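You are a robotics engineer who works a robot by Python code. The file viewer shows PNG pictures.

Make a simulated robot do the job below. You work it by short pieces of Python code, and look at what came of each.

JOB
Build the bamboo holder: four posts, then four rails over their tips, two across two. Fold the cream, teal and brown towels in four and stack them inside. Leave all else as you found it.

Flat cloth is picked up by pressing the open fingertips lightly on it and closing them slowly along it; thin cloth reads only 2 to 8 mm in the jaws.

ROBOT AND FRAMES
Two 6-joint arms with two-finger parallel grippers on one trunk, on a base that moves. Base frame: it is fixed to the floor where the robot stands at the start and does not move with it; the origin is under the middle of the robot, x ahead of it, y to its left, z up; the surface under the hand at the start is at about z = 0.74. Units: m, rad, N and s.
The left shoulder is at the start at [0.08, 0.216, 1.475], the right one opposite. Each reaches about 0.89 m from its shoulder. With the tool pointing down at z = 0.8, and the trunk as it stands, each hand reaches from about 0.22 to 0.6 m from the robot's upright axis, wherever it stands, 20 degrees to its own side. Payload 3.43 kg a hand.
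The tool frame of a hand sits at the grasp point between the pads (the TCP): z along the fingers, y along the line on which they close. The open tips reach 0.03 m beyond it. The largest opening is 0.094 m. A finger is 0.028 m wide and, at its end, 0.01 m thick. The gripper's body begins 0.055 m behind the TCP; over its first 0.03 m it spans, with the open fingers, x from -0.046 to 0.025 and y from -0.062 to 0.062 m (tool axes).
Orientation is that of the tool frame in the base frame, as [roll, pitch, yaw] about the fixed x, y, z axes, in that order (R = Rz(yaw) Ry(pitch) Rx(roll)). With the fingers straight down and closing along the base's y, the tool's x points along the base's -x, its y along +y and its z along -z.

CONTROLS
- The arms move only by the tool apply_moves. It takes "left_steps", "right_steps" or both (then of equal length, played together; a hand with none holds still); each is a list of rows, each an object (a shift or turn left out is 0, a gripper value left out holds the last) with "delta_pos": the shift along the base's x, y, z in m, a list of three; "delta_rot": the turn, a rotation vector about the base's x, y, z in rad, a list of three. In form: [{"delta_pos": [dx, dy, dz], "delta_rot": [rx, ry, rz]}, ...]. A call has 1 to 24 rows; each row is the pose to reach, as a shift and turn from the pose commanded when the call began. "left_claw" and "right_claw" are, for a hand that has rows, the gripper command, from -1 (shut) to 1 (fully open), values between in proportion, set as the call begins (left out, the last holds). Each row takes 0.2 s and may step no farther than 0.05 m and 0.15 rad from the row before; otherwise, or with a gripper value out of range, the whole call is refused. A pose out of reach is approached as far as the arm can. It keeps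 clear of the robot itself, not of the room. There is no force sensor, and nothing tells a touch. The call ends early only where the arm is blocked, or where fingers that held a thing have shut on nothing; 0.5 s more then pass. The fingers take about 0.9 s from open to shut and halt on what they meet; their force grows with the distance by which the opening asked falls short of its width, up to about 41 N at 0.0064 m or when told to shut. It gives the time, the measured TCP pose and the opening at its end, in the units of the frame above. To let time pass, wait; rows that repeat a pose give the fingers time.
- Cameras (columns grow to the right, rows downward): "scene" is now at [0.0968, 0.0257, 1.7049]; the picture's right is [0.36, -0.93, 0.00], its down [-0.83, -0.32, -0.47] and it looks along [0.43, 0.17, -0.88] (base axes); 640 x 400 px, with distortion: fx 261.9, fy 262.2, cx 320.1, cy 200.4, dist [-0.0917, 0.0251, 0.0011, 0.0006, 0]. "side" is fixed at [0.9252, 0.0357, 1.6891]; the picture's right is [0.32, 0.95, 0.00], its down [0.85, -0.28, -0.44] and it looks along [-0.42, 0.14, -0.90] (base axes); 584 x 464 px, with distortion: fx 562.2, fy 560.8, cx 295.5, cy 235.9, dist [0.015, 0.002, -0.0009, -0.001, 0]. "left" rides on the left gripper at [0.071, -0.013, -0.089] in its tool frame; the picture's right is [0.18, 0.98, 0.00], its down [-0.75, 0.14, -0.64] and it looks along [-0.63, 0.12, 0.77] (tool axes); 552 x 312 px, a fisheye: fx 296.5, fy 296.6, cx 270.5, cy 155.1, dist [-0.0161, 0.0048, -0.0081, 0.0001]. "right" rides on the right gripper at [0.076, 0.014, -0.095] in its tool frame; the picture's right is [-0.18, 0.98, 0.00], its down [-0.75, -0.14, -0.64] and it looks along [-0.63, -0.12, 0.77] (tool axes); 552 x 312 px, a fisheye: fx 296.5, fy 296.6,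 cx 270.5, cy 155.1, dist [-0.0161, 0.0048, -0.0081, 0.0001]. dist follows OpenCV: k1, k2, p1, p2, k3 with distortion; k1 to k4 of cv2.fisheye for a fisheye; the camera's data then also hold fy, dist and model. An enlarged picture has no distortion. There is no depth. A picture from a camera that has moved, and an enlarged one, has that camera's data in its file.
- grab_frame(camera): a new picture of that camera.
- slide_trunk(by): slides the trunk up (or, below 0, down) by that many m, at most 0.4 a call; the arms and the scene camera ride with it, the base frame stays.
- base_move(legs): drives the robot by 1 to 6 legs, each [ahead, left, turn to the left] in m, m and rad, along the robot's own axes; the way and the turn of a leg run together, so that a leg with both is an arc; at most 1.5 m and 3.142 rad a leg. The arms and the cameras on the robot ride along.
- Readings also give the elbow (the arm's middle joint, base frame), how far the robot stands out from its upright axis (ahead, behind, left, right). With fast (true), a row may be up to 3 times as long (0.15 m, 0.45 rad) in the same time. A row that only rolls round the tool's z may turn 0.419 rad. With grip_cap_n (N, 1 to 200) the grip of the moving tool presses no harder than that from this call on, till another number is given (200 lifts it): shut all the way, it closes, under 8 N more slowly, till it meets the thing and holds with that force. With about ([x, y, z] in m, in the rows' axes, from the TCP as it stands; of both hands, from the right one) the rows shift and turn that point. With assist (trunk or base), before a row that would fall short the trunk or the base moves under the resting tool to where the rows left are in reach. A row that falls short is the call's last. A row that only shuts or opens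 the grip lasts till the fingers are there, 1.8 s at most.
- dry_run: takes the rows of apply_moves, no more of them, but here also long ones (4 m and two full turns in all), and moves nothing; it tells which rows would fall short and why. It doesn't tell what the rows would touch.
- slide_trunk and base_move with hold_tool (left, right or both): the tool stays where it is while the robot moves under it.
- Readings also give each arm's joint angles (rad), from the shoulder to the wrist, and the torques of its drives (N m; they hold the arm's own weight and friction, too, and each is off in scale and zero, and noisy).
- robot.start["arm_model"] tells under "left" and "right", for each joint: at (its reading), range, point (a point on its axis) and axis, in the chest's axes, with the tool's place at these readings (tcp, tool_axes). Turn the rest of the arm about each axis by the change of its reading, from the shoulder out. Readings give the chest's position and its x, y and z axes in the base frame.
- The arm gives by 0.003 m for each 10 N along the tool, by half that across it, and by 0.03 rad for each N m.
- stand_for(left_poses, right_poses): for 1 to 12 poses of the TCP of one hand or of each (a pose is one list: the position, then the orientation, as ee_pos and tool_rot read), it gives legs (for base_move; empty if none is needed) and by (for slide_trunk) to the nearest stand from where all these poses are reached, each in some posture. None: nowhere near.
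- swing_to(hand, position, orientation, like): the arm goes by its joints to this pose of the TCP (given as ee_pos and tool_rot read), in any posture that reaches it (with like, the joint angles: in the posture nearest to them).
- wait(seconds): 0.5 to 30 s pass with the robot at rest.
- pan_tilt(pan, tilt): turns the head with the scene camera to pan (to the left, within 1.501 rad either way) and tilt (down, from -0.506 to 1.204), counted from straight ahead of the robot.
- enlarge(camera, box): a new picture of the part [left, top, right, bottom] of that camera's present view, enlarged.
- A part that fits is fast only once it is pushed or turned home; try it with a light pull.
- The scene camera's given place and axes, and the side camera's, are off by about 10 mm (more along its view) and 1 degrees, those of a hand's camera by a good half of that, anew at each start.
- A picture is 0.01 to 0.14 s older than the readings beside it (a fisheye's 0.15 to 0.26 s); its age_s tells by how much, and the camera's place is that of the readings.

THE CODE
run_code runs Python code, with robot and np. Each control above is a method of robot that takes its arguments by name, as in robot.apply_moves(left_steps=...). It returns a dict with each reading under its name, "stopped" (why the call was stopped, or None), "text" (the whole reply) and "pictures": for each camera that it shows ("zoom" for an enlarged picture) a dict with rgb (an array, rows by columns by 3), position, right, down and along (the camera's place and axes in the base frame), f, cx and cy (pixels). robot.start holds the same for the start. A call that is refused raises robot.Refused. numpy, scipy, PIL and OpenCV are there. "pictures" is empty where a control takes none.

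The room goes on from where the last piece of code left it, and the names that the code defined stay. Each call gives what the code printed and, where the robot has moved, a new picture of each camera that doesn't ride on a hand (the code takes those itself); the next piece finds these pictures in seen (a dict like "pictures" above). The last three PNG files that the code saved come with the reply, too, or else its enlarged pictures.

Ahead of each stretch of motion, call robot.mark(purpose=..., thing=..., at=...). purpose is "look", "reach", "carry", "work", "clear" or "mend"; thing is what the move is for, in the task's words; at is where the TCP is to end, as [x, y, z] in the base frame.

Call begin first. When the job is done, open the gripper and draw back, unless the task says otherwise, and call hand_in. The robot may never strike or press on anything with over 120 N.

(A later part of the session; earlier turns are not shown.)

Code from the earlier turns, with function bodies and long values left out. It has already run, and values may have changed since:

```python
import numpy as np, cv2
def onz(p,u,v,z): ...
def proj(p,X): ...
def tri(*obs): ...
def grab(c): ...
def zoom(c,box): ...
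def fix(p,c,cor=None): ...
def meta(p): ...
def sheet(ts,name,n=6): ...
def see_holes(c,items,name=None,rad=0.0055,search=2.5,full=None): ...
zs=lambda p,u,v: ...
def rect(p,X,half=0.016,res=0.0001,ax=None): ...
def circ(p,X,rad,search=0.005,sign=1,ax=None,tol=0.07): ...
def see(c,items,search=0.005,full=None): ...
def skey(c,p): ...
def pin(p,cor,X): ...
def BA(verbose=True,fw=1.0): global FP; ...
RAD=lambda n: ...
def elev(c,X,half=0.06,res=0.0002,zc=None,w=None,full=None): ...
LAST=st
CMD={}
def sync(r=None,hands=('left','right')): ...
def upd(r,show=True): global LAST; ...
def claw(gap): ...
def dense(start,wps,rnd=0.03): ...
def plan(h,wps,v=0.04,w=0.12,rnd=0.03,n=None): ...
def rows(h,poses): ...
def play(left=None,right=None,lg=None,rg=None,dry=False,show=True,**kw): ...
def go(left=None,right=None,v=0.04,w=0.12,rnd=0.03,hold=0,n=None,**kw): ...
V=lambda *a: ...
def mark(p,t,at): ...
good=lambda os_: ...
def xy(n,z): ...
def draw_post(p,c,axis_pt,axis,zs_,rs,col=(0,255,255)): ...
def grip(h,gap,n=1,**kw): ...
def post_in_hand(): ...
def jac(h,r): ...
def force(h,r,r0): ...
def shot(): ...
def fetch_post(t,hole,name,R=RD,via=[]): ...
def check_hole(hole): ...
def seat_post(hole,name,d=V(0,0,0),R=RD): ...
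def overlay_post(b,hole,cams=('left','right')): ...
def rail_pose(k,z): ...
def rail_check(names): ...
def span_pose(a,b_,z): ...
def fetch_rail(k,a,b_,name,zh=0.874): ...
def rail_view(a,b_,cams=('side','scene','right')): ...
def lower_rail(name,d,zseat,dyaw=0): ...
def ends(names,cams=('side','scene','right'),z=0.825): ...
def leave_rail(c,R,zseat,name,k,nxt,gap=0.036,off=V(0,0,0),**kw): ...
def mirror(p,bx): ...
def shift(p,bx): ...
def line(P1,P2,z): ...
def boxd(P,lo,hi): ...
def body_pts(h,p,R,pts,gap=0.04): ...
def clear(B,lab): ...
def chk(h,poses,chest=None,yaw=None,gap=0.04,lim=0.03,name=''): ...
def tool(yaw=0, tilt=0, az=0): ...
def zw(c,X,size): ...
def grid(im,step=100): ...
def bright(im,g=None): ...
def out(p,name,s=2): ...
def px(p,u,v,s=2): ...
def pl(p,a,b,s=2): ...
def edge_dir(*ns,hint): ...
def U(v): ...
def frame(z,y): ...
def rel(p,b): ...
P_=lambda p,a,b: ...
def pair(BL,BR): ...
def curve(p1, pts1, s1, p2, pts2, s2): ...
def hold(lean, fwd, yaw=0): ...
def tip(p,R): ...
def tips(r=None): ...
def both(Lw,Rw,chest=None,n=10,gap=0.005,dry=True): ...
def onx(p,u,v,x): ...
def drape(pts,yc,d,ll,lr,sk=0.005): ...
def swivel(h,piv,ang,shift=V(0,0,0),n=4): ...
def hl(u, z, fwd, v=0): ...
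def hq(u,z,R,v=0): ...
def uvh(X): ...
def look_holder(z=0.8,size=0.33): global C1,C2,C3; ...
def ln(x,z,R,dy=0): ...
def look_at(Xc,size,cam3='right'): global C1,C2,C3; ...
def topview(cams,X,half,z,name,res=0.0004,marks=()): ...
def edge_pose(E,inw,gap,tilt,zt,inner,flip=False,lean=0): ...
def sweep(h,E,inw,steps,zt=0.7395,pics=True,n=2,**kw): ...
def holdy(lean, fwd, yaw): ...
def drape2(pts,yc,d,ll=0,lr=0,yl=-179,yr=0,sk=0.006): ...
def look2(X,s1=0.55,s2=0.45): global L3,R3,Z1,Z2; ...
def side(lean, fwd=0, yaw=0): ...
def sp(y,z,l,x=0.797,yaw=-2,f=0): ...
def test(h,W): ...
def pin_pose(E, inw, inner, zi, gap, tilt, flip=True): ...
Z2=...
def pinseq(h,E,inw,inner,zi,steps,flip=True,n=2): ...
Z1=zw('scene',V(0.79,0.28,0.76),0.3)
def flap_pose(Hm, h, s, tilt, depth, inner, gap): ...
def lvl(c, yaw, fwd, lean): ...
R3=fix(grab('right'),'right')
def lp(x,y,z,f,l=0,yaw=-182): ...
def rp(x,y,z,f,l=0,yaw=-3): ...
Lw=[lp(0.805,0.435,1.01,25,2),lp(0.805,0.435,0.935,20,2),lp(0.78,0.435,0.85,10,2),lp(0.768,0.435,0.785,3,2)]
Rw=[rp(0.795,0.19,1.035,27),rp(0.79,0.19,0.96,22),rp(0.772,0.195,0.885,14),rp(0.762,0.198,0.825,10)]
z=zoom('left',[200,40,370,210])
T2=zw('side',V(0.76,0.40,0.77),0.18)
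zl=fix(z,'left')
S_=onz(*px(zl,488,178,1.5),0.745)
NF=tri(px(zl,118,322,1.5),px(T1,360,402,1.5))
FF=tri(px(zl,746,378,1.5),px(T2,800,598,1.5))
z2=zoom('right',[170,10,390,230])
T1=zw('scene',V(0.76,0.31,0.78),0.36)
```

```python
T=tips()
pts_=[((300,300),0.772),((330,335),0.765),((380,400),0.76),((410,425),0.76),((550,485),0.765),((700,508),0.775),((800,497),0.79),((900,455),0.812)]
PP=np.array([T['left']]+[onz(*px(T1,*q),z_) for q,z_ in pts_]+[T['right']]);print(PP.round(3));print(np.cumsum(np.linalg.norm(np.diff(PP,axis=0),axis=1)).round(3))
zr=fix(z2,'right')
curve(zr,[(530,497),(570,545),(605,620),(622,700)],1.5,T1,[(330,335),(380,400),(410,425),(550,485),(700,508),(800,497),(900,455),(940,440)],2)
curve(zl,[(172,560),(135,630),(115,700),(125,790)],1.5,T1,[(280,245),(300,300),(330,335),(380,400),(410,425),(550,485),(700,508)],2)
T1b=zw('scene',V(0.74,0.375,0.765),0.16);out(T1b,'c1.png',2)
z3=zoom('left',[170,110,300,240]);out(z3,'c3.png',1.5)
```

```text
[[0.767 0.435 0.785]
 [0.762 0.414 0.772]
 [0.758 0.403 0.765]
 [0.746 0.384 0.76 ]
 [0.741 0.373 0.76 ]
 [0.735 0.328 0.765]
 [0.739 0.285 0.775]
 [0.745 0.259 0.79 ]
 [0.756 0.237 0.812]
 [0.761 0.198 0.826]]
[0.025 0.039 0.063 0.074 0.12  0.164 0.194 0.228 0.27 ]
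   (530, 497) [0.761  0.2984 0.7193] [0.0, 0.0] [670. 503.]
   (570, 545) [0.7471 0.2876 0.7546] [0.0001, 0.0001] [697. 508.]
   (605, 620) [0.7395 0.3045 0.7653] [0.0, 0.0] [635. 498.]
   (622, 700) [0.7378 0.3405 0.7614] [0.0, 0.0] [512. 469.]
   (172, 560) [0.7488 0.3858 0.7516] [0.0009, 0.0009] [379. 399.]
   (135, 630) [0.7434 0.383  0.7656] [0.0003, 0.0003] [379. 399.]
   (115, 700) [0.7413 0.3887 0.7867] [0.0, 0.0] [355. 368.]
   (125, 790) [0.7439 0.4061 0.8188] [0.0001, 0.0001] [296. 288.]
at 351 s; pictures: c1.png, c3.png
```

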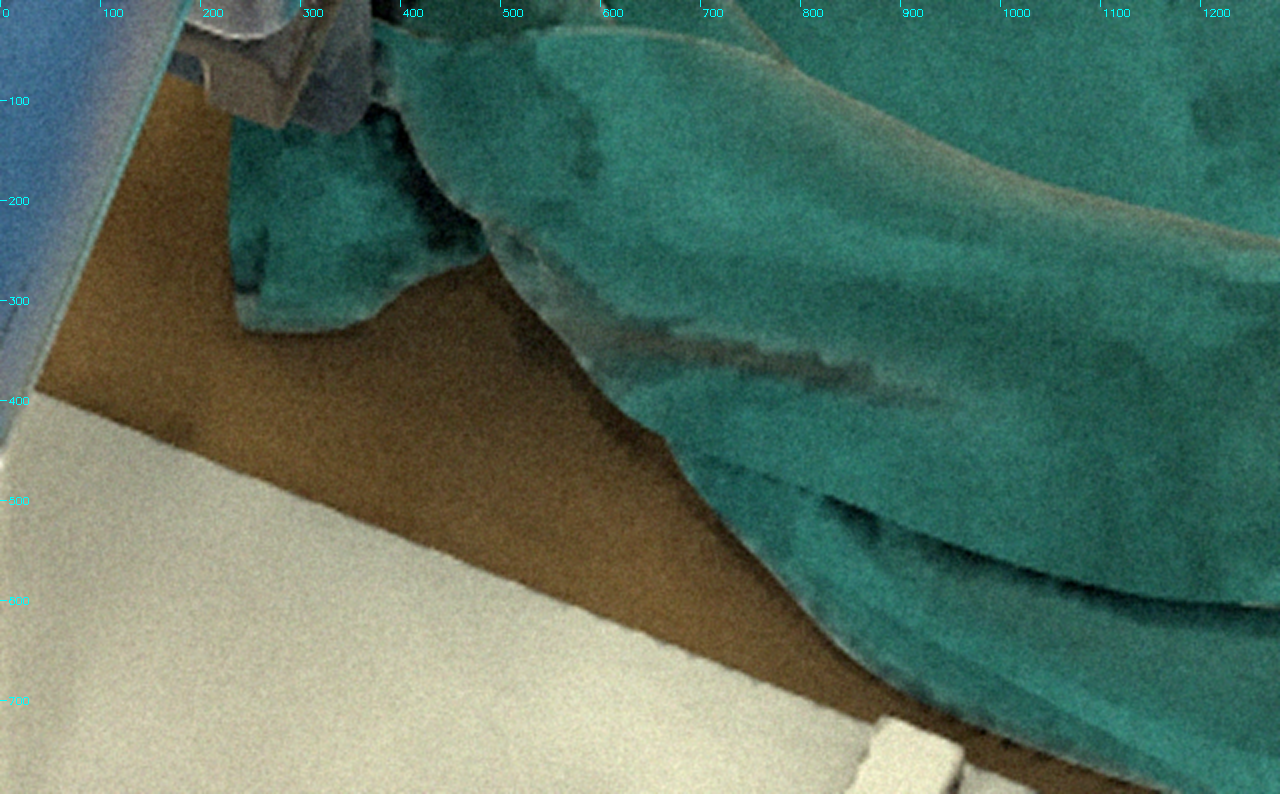

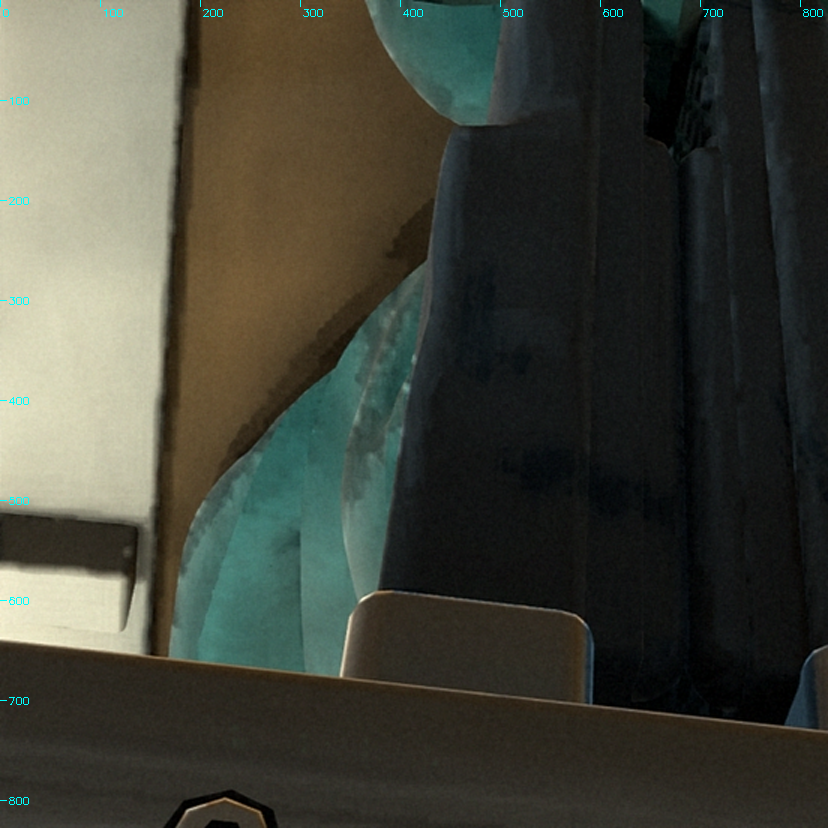

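```python
Lw=[lp(0.755,0.432,0.835,3,2),lp(0.69,0.428,0.84,3,2),lp(0.675,0.426,0.812,0,2)]
Rw=[rp(0.75,0.196,0.85,10),rp(0.70,0.19,0.85,10),rp(0.69,0.188,0.84,8)]
if both(Lw,Rw,n=12):
    go(left=Lw,right=Rw,v=0.022,rnd=0.02)
z=zoom('left',[180,20,370,210]);zl=fix(z,'left');out(z,'c3.png',1.5)
T1=zw('scene',V(0.69,0.38,0.79),0.28);out(T1,'c1.png',2)
T2=zw('side',V(0.70,0.36,0.78),0.26);out(T2,'c2.png',1.5)
```

```text
left ik err 0.000 q end [ 0.03 -0.08  0.    1.73 -0.03 -1.66 -1.64] {'lwall': (0.023, 'cam')}
 right ik err 0.000 q end [-0.6   0.06  0.    1.66 -0.08 -1.61 -0.94] {}
  arms apart 0.124 at 3
every row is in reach
t=352.8 stopped: None
  left [0.6749 0.4246 0.842 ] [-3.14  -0.038  1.538] gap 0.0043
  right [0.6861 0.1881 0.8704] [-3.005  0.005 -1.62 ] gap 0.0019
at 353 s; pictures: scene, side, c3.png, c1.png, c2.png
```

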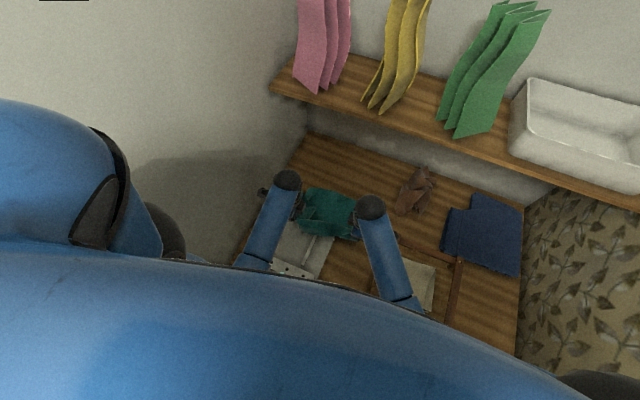

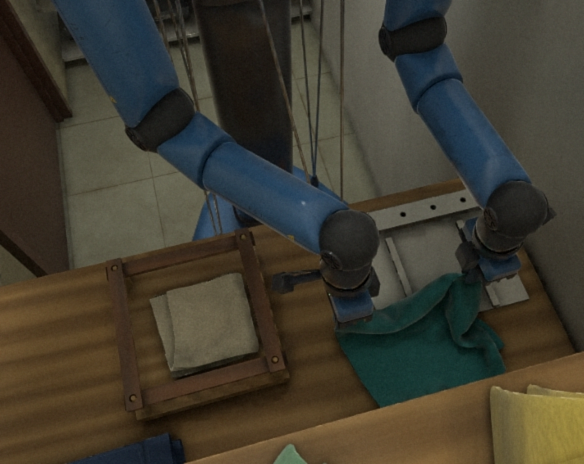

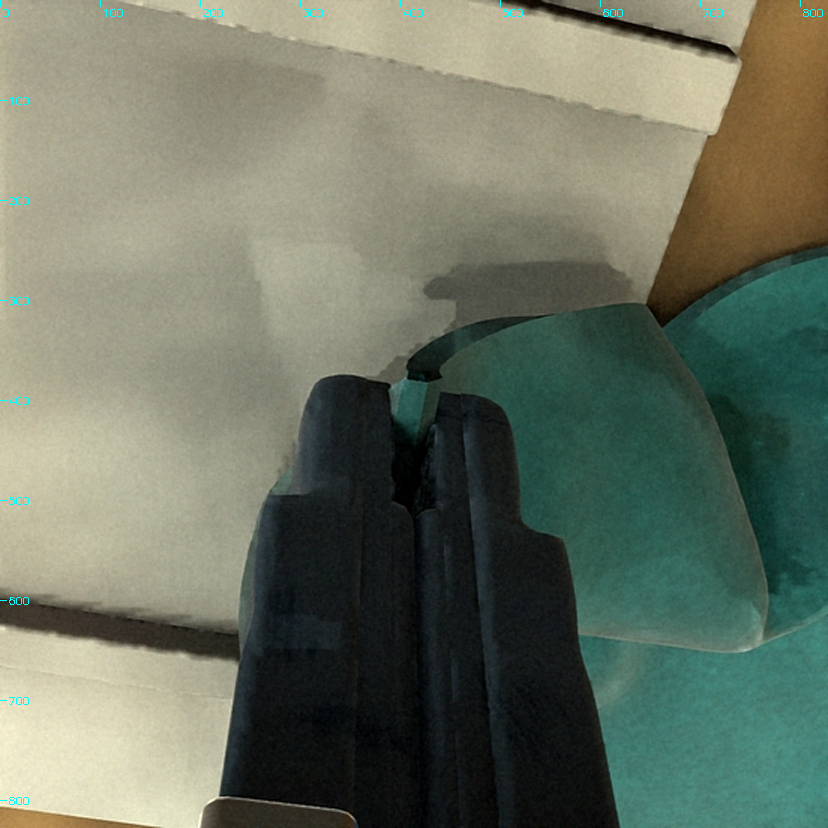

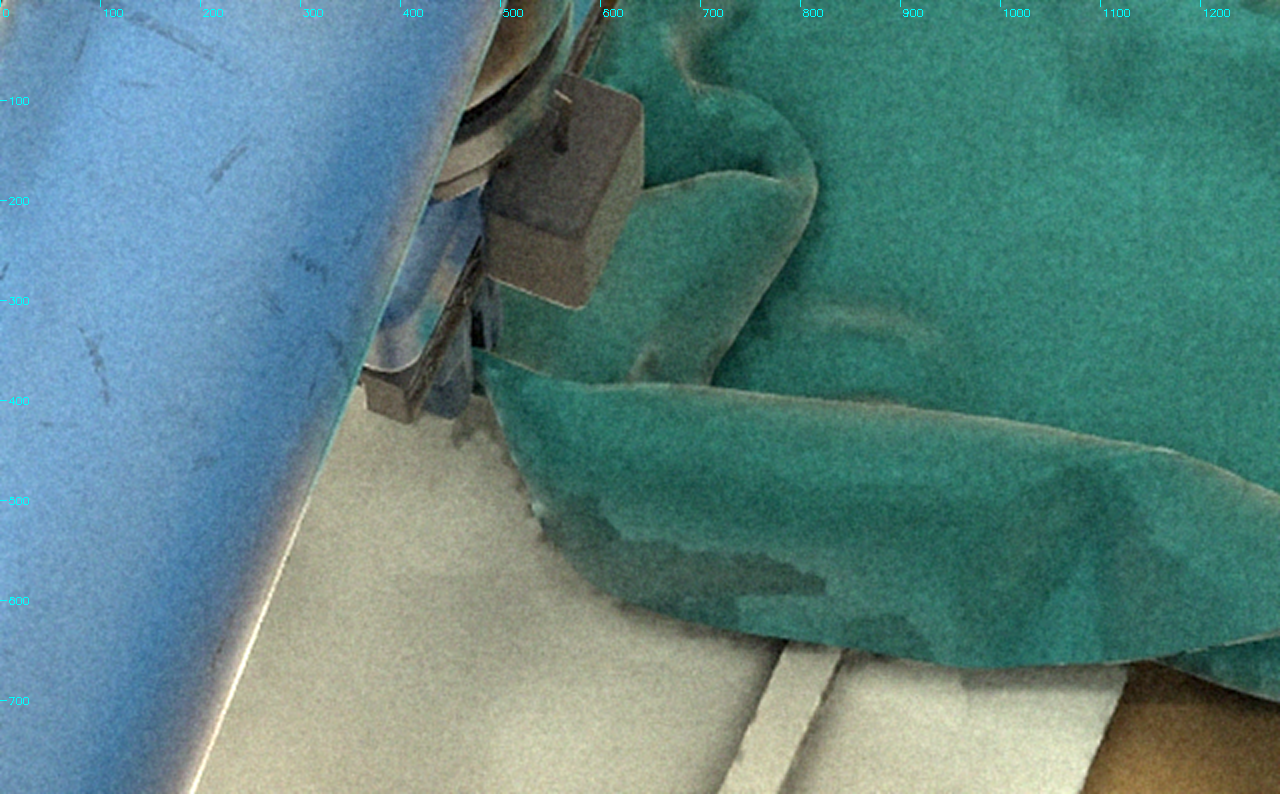

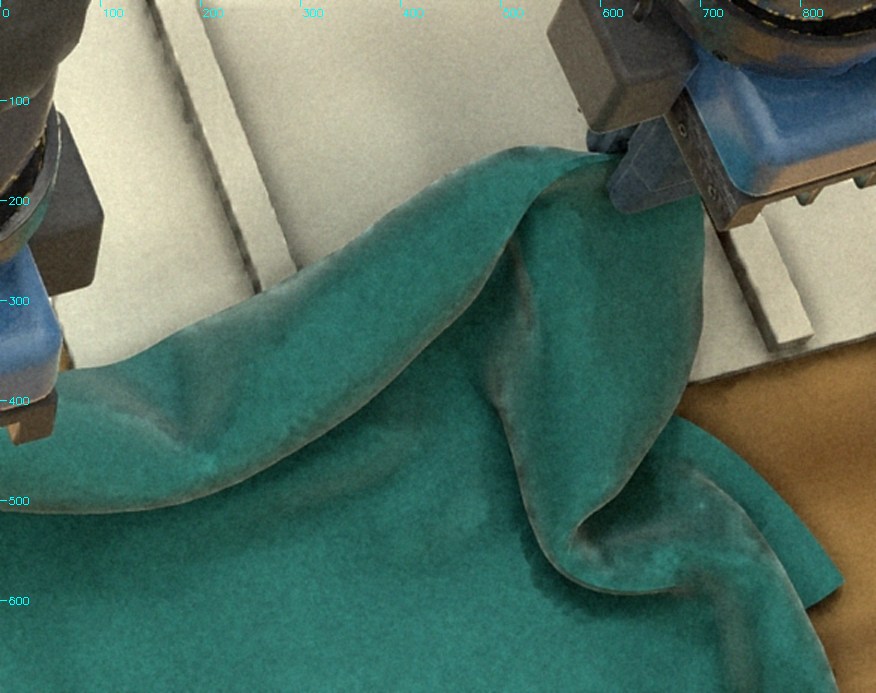

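```python
X=onz(*px(T1,535,510),0.77);print(X,tips())
T1b=zw('scene',X+V(0,-0.01,0),0.12);out(T1b,'c1.png',2)
R3=fix(grab('right'),'right');out(R3,'c3.png')
T2b=zw('side',X+V(0,-0.01,0.01),0.12);out(T2b,'c2.png',1.5)
```

```text
[0.6646 0.3984 0.77  ] {'left': array([0.6749, 0.4257, 0.812 ]), 'right': array([0.6902, 0.188 , 0.8407])}
at 353 s; pictures: c1.png, c3.png, c2.png
```

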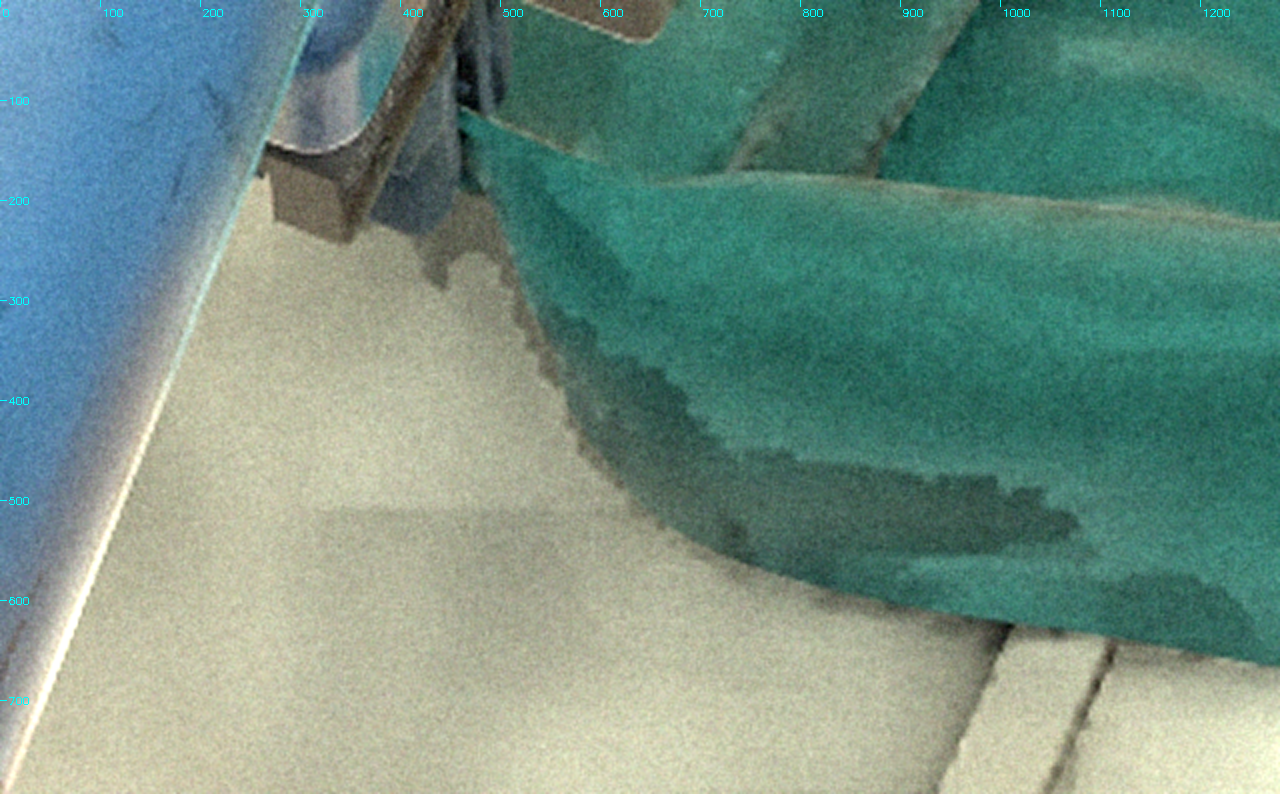

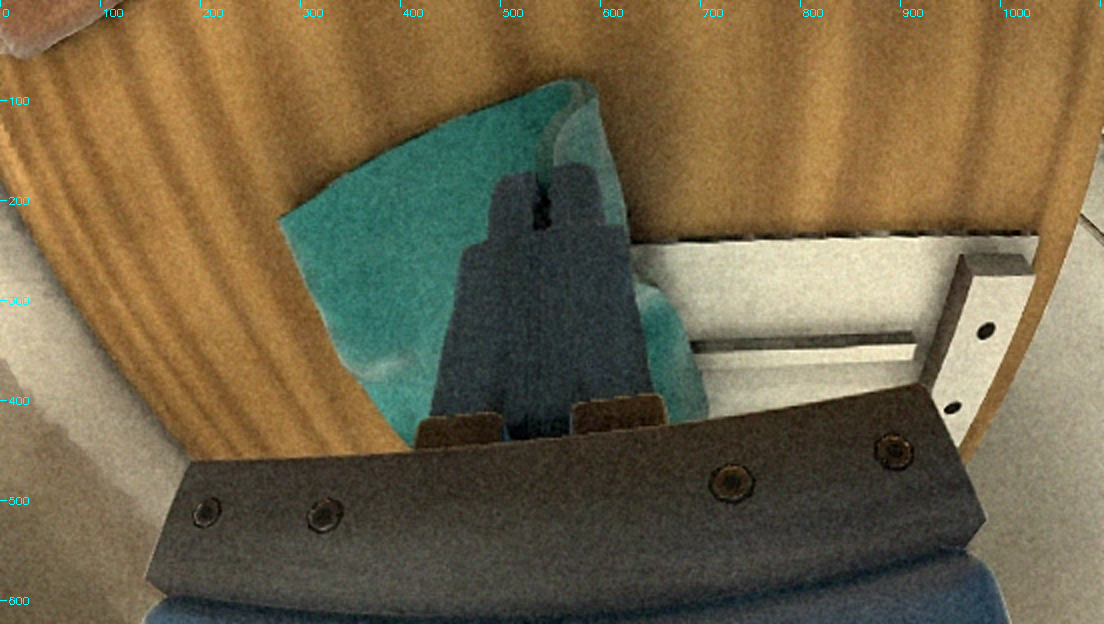

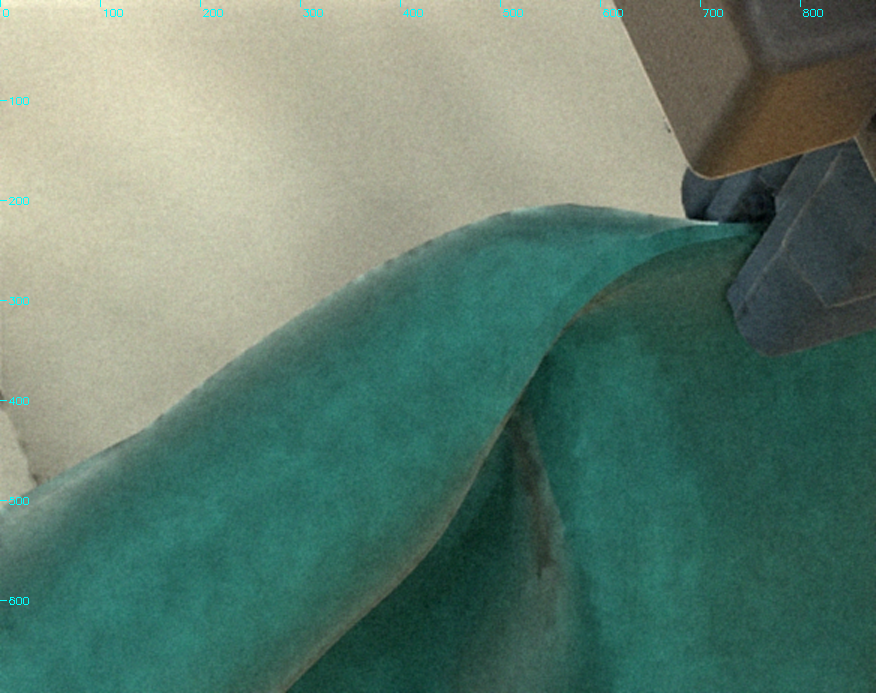

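```python
go(left=[lp(0.69,0.44,0.86,3,2)],right=[rp(0.685,0.177,0.86,8)],n=4,hold=1)
T1=zw('scene',V(0.69,0.33,0.83),0.36);out(T1,'c1.png',2)
T2=zw('side',V(0.69,0.32,0.83),0.34);out(T2,'c2.png',1.5)
z=zoom('left',[180,20,370,210]);zl=fix(z,'left');out(z,'c3.png',1.5);print(tips())
```

```text
t=354.2 stopped: None
  left [0.6884 0.4394 0.8909] [ 3.096 -0.035  1.539] gap 0.0043
  right [0.6808 0.1774 0.8903] [-3.007  0.005 -1.62 ] gap 0.0019
{'left': array([0.6898, 0.4404, 0.8609]), 'right': array([0.6848, 0.1774, 0.8606])}
at 356 s; pictures: scene, side, c1.png, c2.png, c3.png
```

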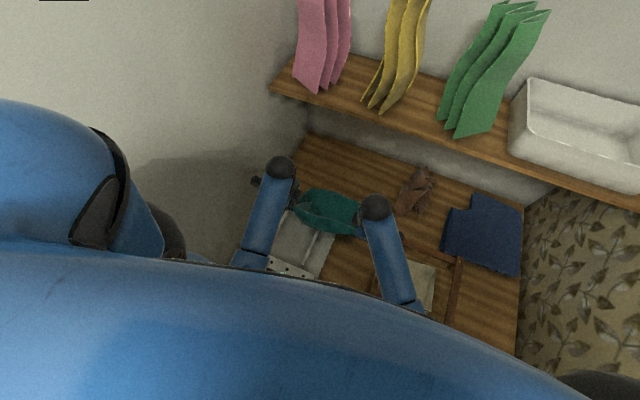

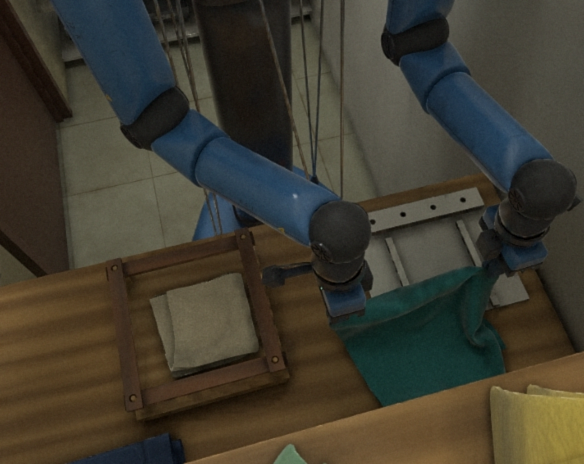

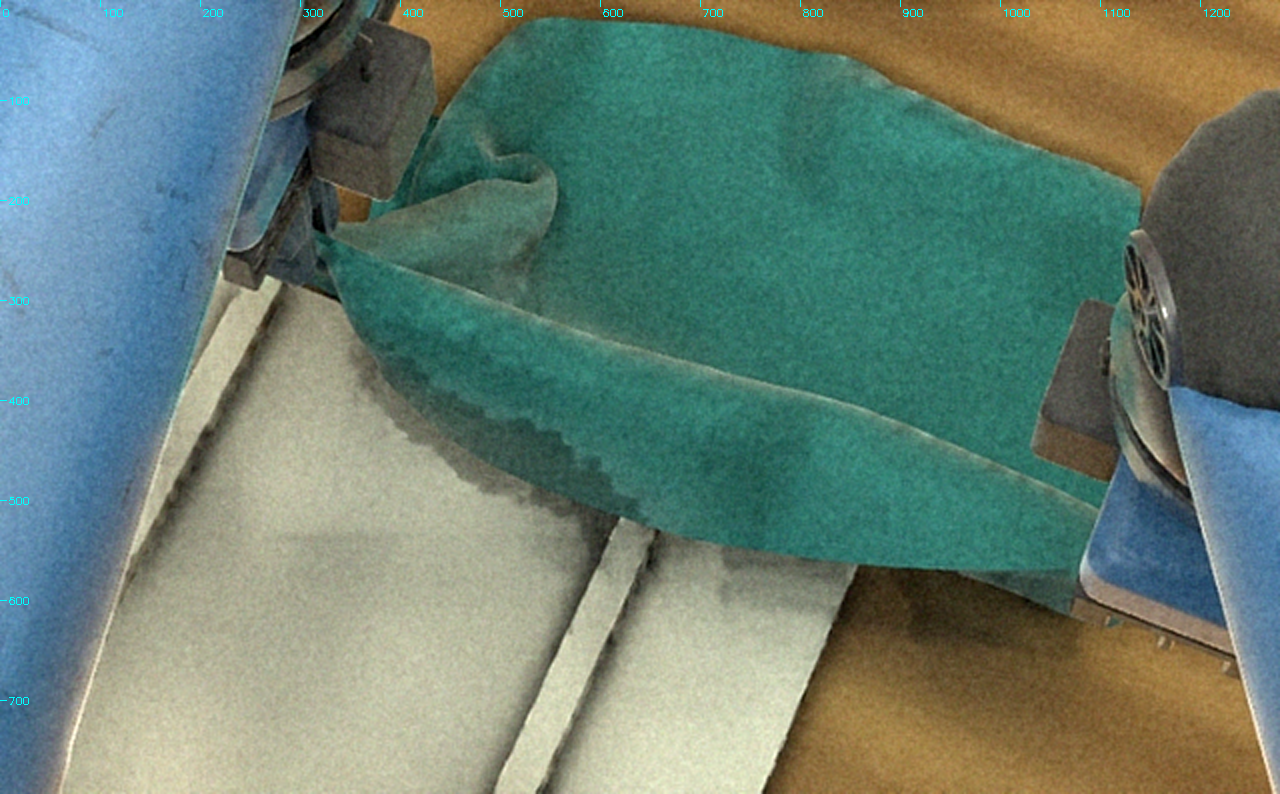

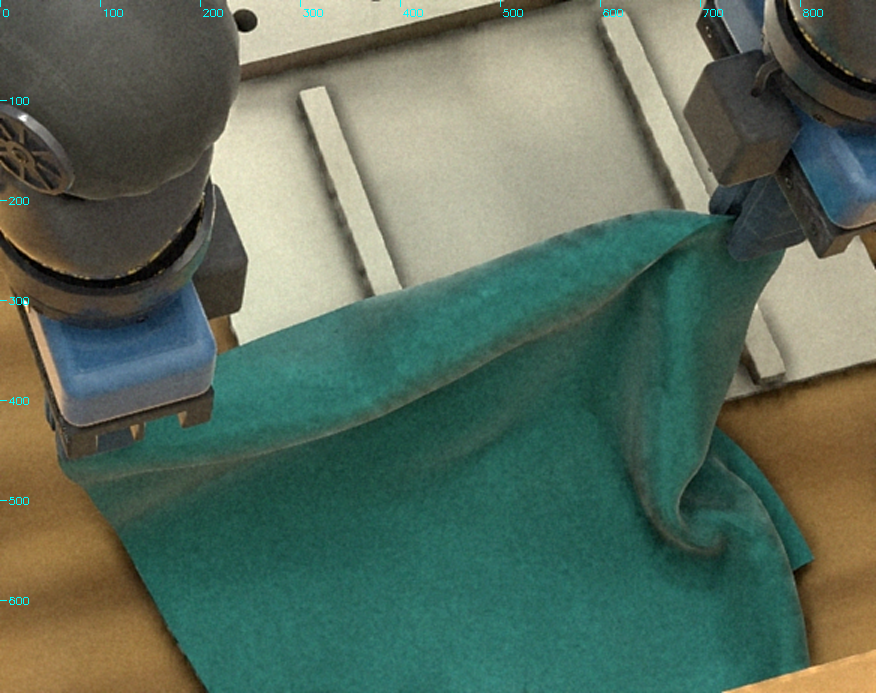

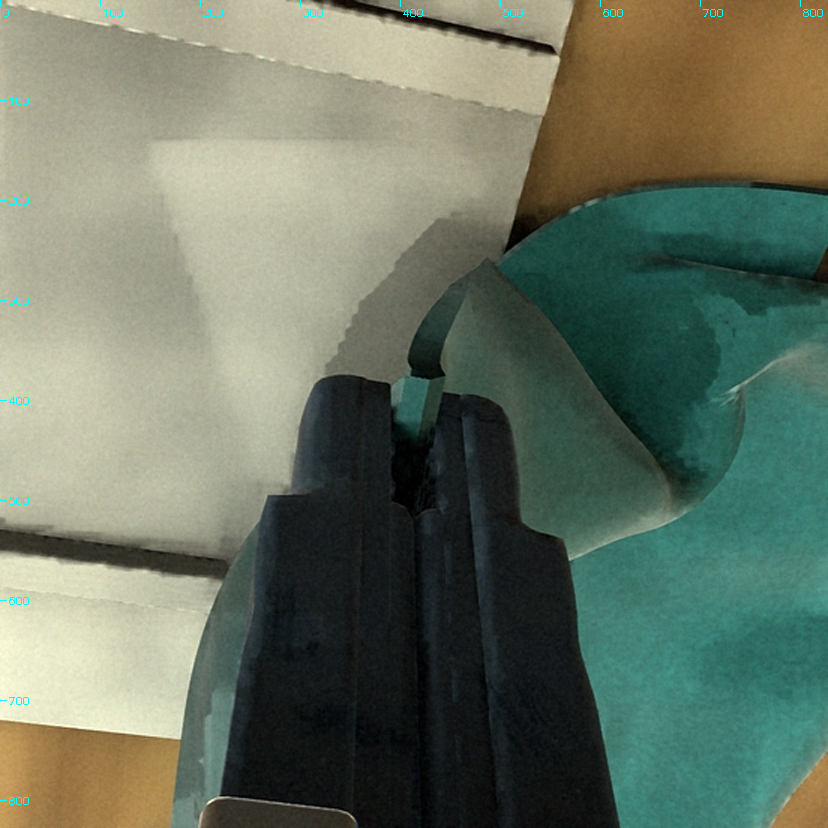

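```python
z2=zoom('right',[280,110,400,230]);zr=fix(z2,'right');out(z2,'c3.png',1.5)
print(proj(zr,tips()['left'])*1.5,proj(zr,tips()['left']-V(0,0.01,0.05))*1.5)
z=zoom('left',[170,110,300,240]);out(z,'c2.png',1.5)
```

```text
[ 295.6074 1357.592 ] [ 290.4268 1042.5678]
at 358 s; pictures: c3.png, c2.png
```

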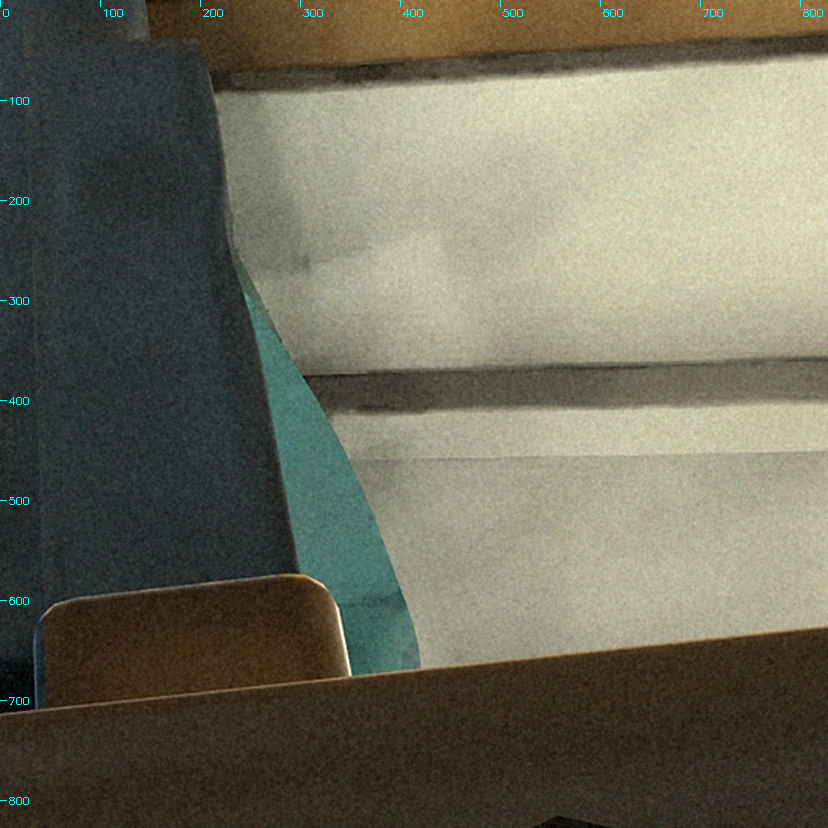

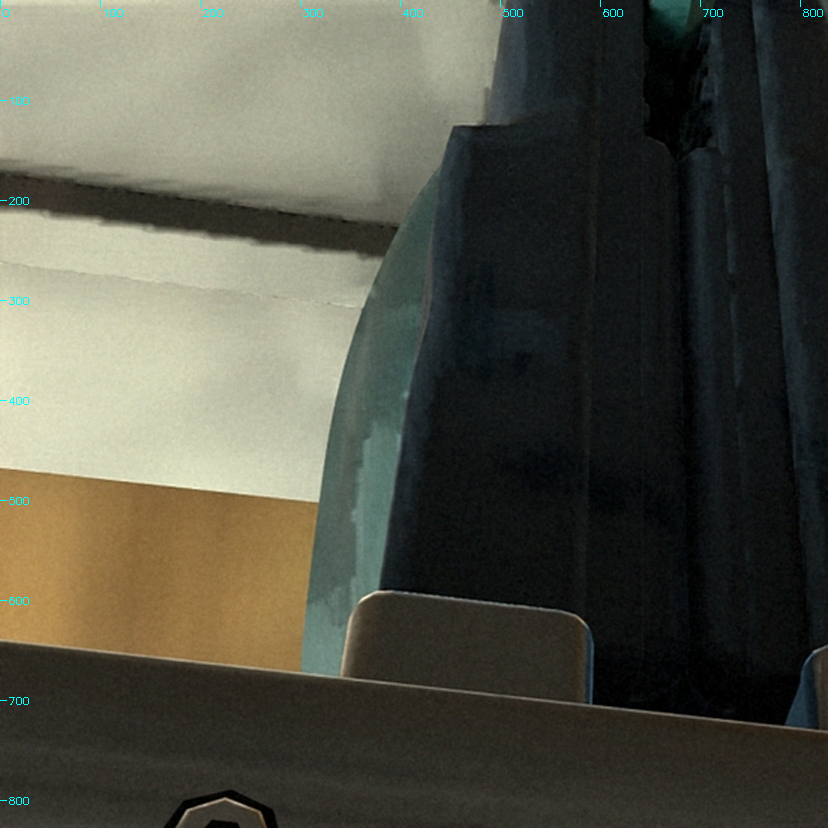

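```python
Lw=[lp(0.655,0.434,0.822,-20,2),lp(0.66,0.432,0.795,-25,2),lp(0.705,0.43,0.768,-28,2)]
Rw=[rp(0.665,0.188,0.83,6),rp(0.662,0.192,0.815,5),rp(0.668,0.196,0.80,5)]
Lu=[lp(0.725,0.432,0.805,-25,2),lp(0.70,0.432,0.835,-5,2)]
chk('left',plan('left',Lw+Lu,n=20),gap=0.03)
if both(Lw,Rw,n=12):
    go(left=Lw,right=Rw,v=0.016,rnd=0.012,show=False)
    play(left=[CMD['left']]*2,lg=0.03,show=False)
    go(left=Lu,v=0.025)
T1=zw('scene',V(0.69,0.35,0.76),0.36);out(T1,'c1.png',2)
T2=zw('side',V(0.69,0.35,0.76),0.30);out(T2,'c2.png',1.5)
L3=fix(grab('left'),'left');out(L3,'c3.png');print(tips())
```

```text
left ik err 0.000 q end [ 0.05  0.05  0.    1.66 -0.04 -1.8  -1.65] {'lwall': (0.022, 'cam')}
 left ik err 0.000 q end [ 0.03  0.4   0.    0.88 -0.05 -1.77 -1.64] {'lwall': (0.022, 'cam')}
 right ik err 0.000 q end [-0.63  0.05  0.    1.55 -0.05 -1.53 -0.89] {}
  arms apart 0.118 at 11
every row is in reach
t=367.8 stopped: None
  left [0.7021 0.431  0.8654] [-3.054 -0.035  1.531] gap 0.0303
  right [0.6657 0.1962 0.8308] [-3.056  0.    -1.623] gap 0.0019
{'left': array([0.6995, 0.4321, 0.8355]), 'right': array([0.6683, 0.1961, 0.8009])}
at 368 s; pictures: scene, side, c1.png, c2.png, c3.png
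```

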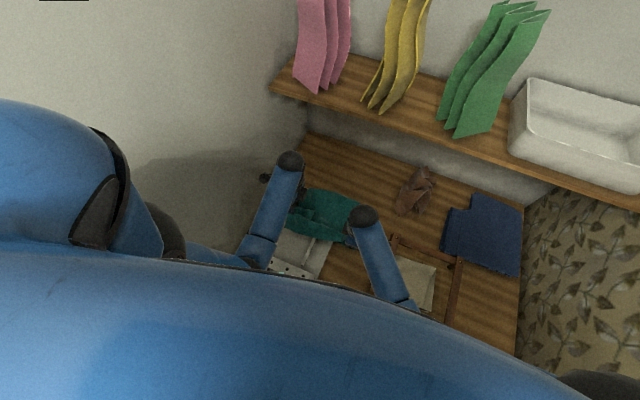

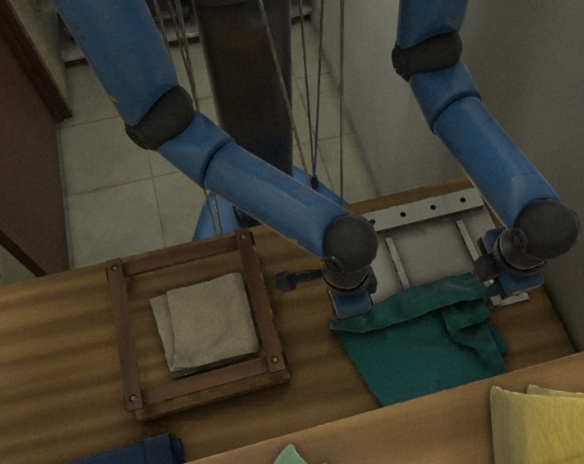

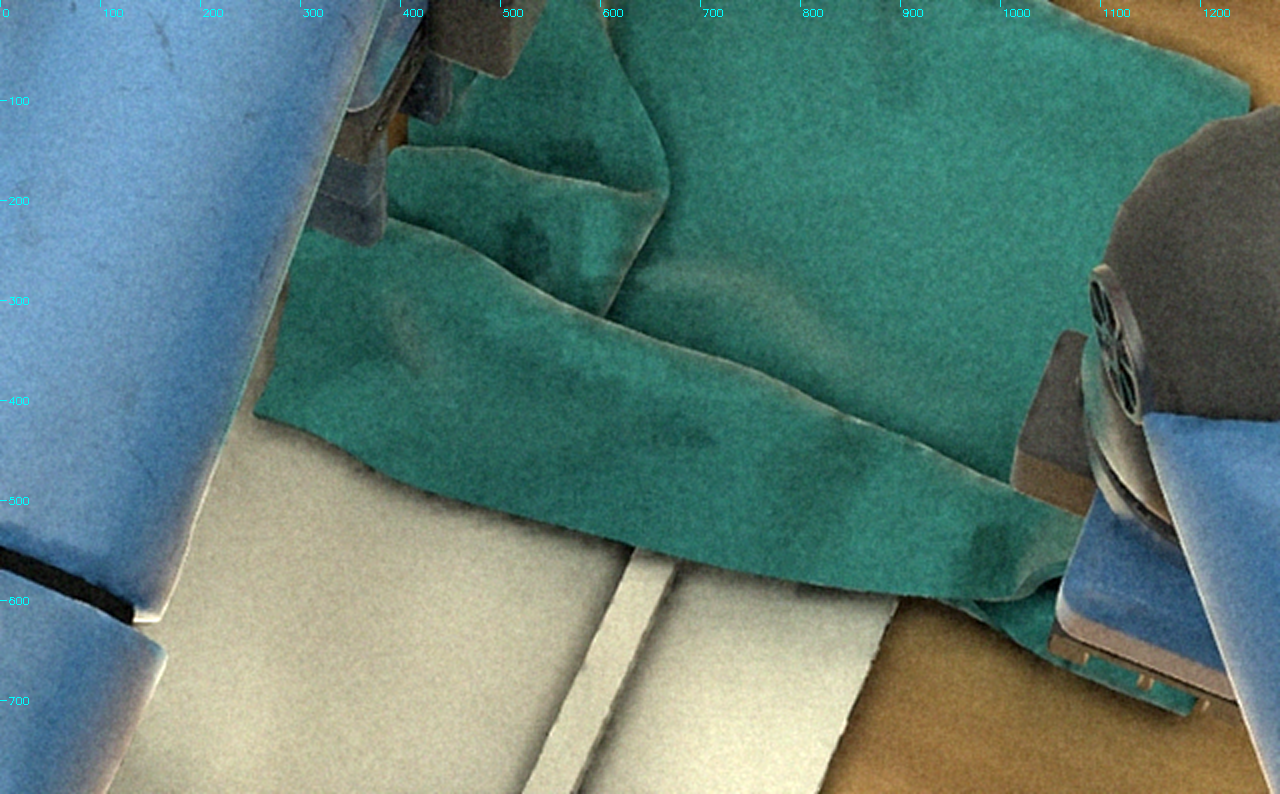

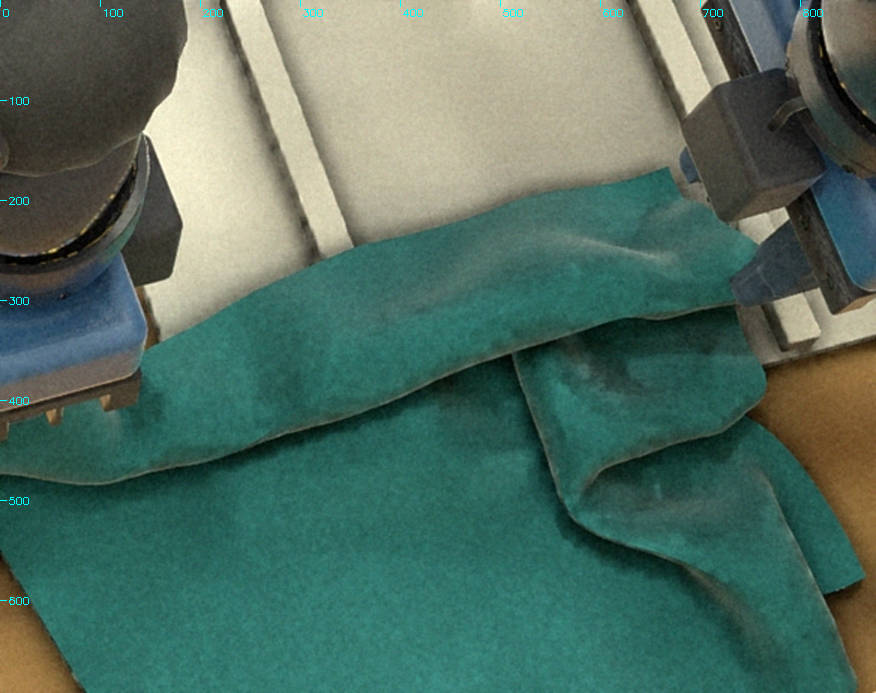

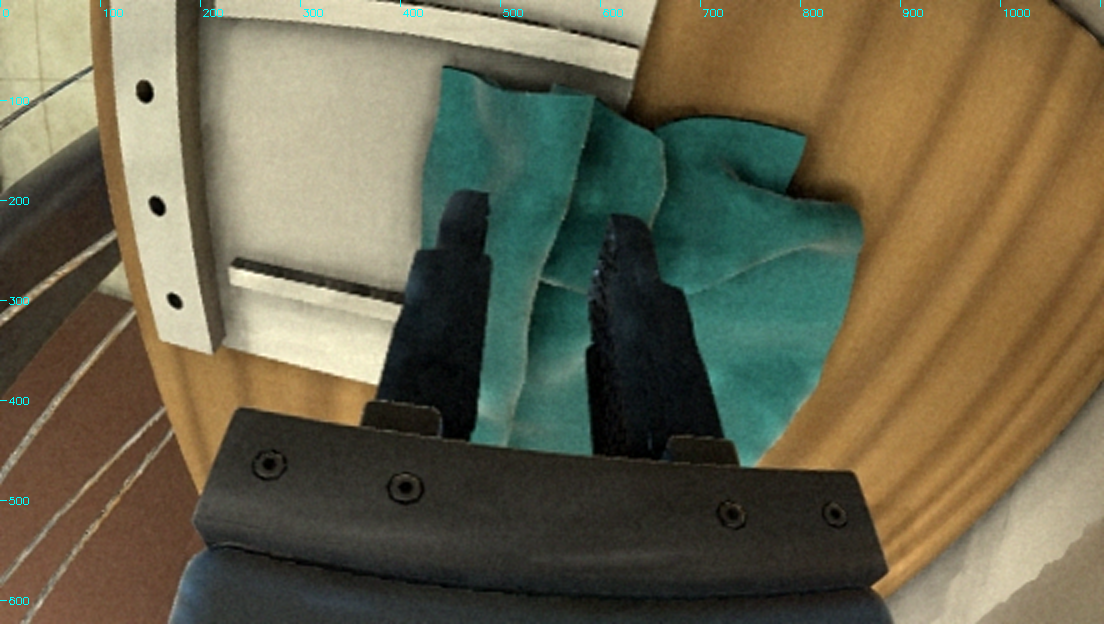

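```python
Q3=tri(px(T1,255,415),px(T2,668,167,1.5),px(L3,443,67));print(Q3,np.linalg.norm(Q3[0]-tips()['right']))
print('hem');curve(L3,[(437,120),(425,170),(422,220)],2,T2,[(668,167),(600,182),(520,200),(440,226),(350,245)],1.5)
print('side');curve(L3,[(470,76),(500,90),(550,93),(595,97)],2,T1,[(255,415),(272,360),(285,290),(300,232),(330,200)],2)
zl=zw('left',Q3[0]+V(0.025,-0.005,0),0.10);out(zl,'c3.png',2)
```

```text
(array([0.6506, 0.4541, 0.7502]), [0.0005, 0.001, 0.0011]) 0.2635919085746932
hem
   (437, 120) [0.648  0.4304 0.7465] [0.0, 0.0] [597. 183.]
   (425, 170) [0.6401 0.3983 0.7281] [0.0, 0.0] [491. 210.]
   (422, 220) [0.6405 0.3734 0.7311] [0.0, 0.0] [427. 229.]
side
   (470, 76) [0.6614 0.4536 0.7565] [0.0, 0.0] [268. 373.]
   (500, 90) [0.6746 0.4538 0.7698] [0.0, 0.0] [281. 314.]
   (550, 93) [0.6922 0.4565 0.7733] [0.0, 0.0] [295. 251.]
   (595, 97) [0.7077 0.4564 0.768 ] [0.0001, 0.0001] [318. 213.]
at 368 s; pictures: c3.png
```

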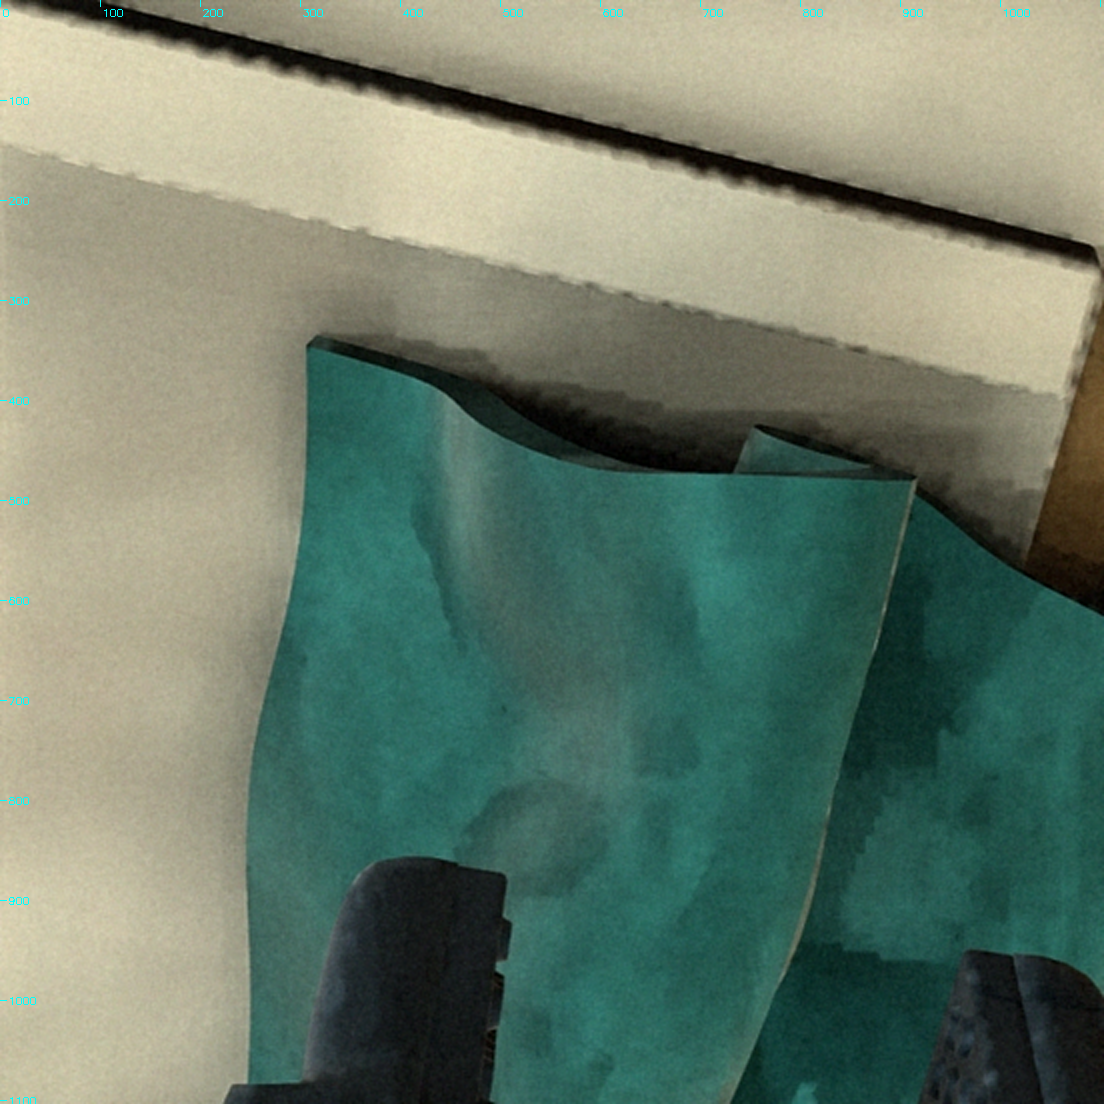

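```python
print('lower bend',onz(*px(zl,752,432),0.755),onz(*px(zl,310,342),0.749),onz(*px(zl,296,570),0.749),onz(*px(zl,250,780),0.749))
hQ=U(V(-0.09,-1,0));iQ=V(-hQ[1],hQ[0],0);EQ=V(0.6506,0.4541,0)+0.013*hQ
GQ=edge_pose(EQ,iQ,0.044,2.5,0.7432,0.027)
W=[(GQ[0]+V(0,0,0.035),GQ[1]),GQ]
chk('left',plan('left',W,n=8),gap=0.044)
mark('reach','teal towel',GQ[0])
go(left=W,lg=0.044,v=0.022,rnd=0.012,show=False);e=np.array(LAST['left_ee_pos'])-GQ[0];print(e)
out(zoom('left',[200,30,350,180]),'c3.png',1.5)
```

```text
lower bend [0.6931 0.4545 0.755 ] [0.6494 0.454  0.749 ] [0.6488 0.4315 0.749 ] [0.6446 0.4075 0.749 ]
 left ik err 0.000 q end [ 0.12 -0.13  0.    1.57  0.01 -1.4  -1.77] {'lwall': (0.017, 'cam'), 'table': (0.023, 'finger')}
[0.0004 0.0002 0.005 ]
at 369 s; pictures: scene, side, c3.png
```

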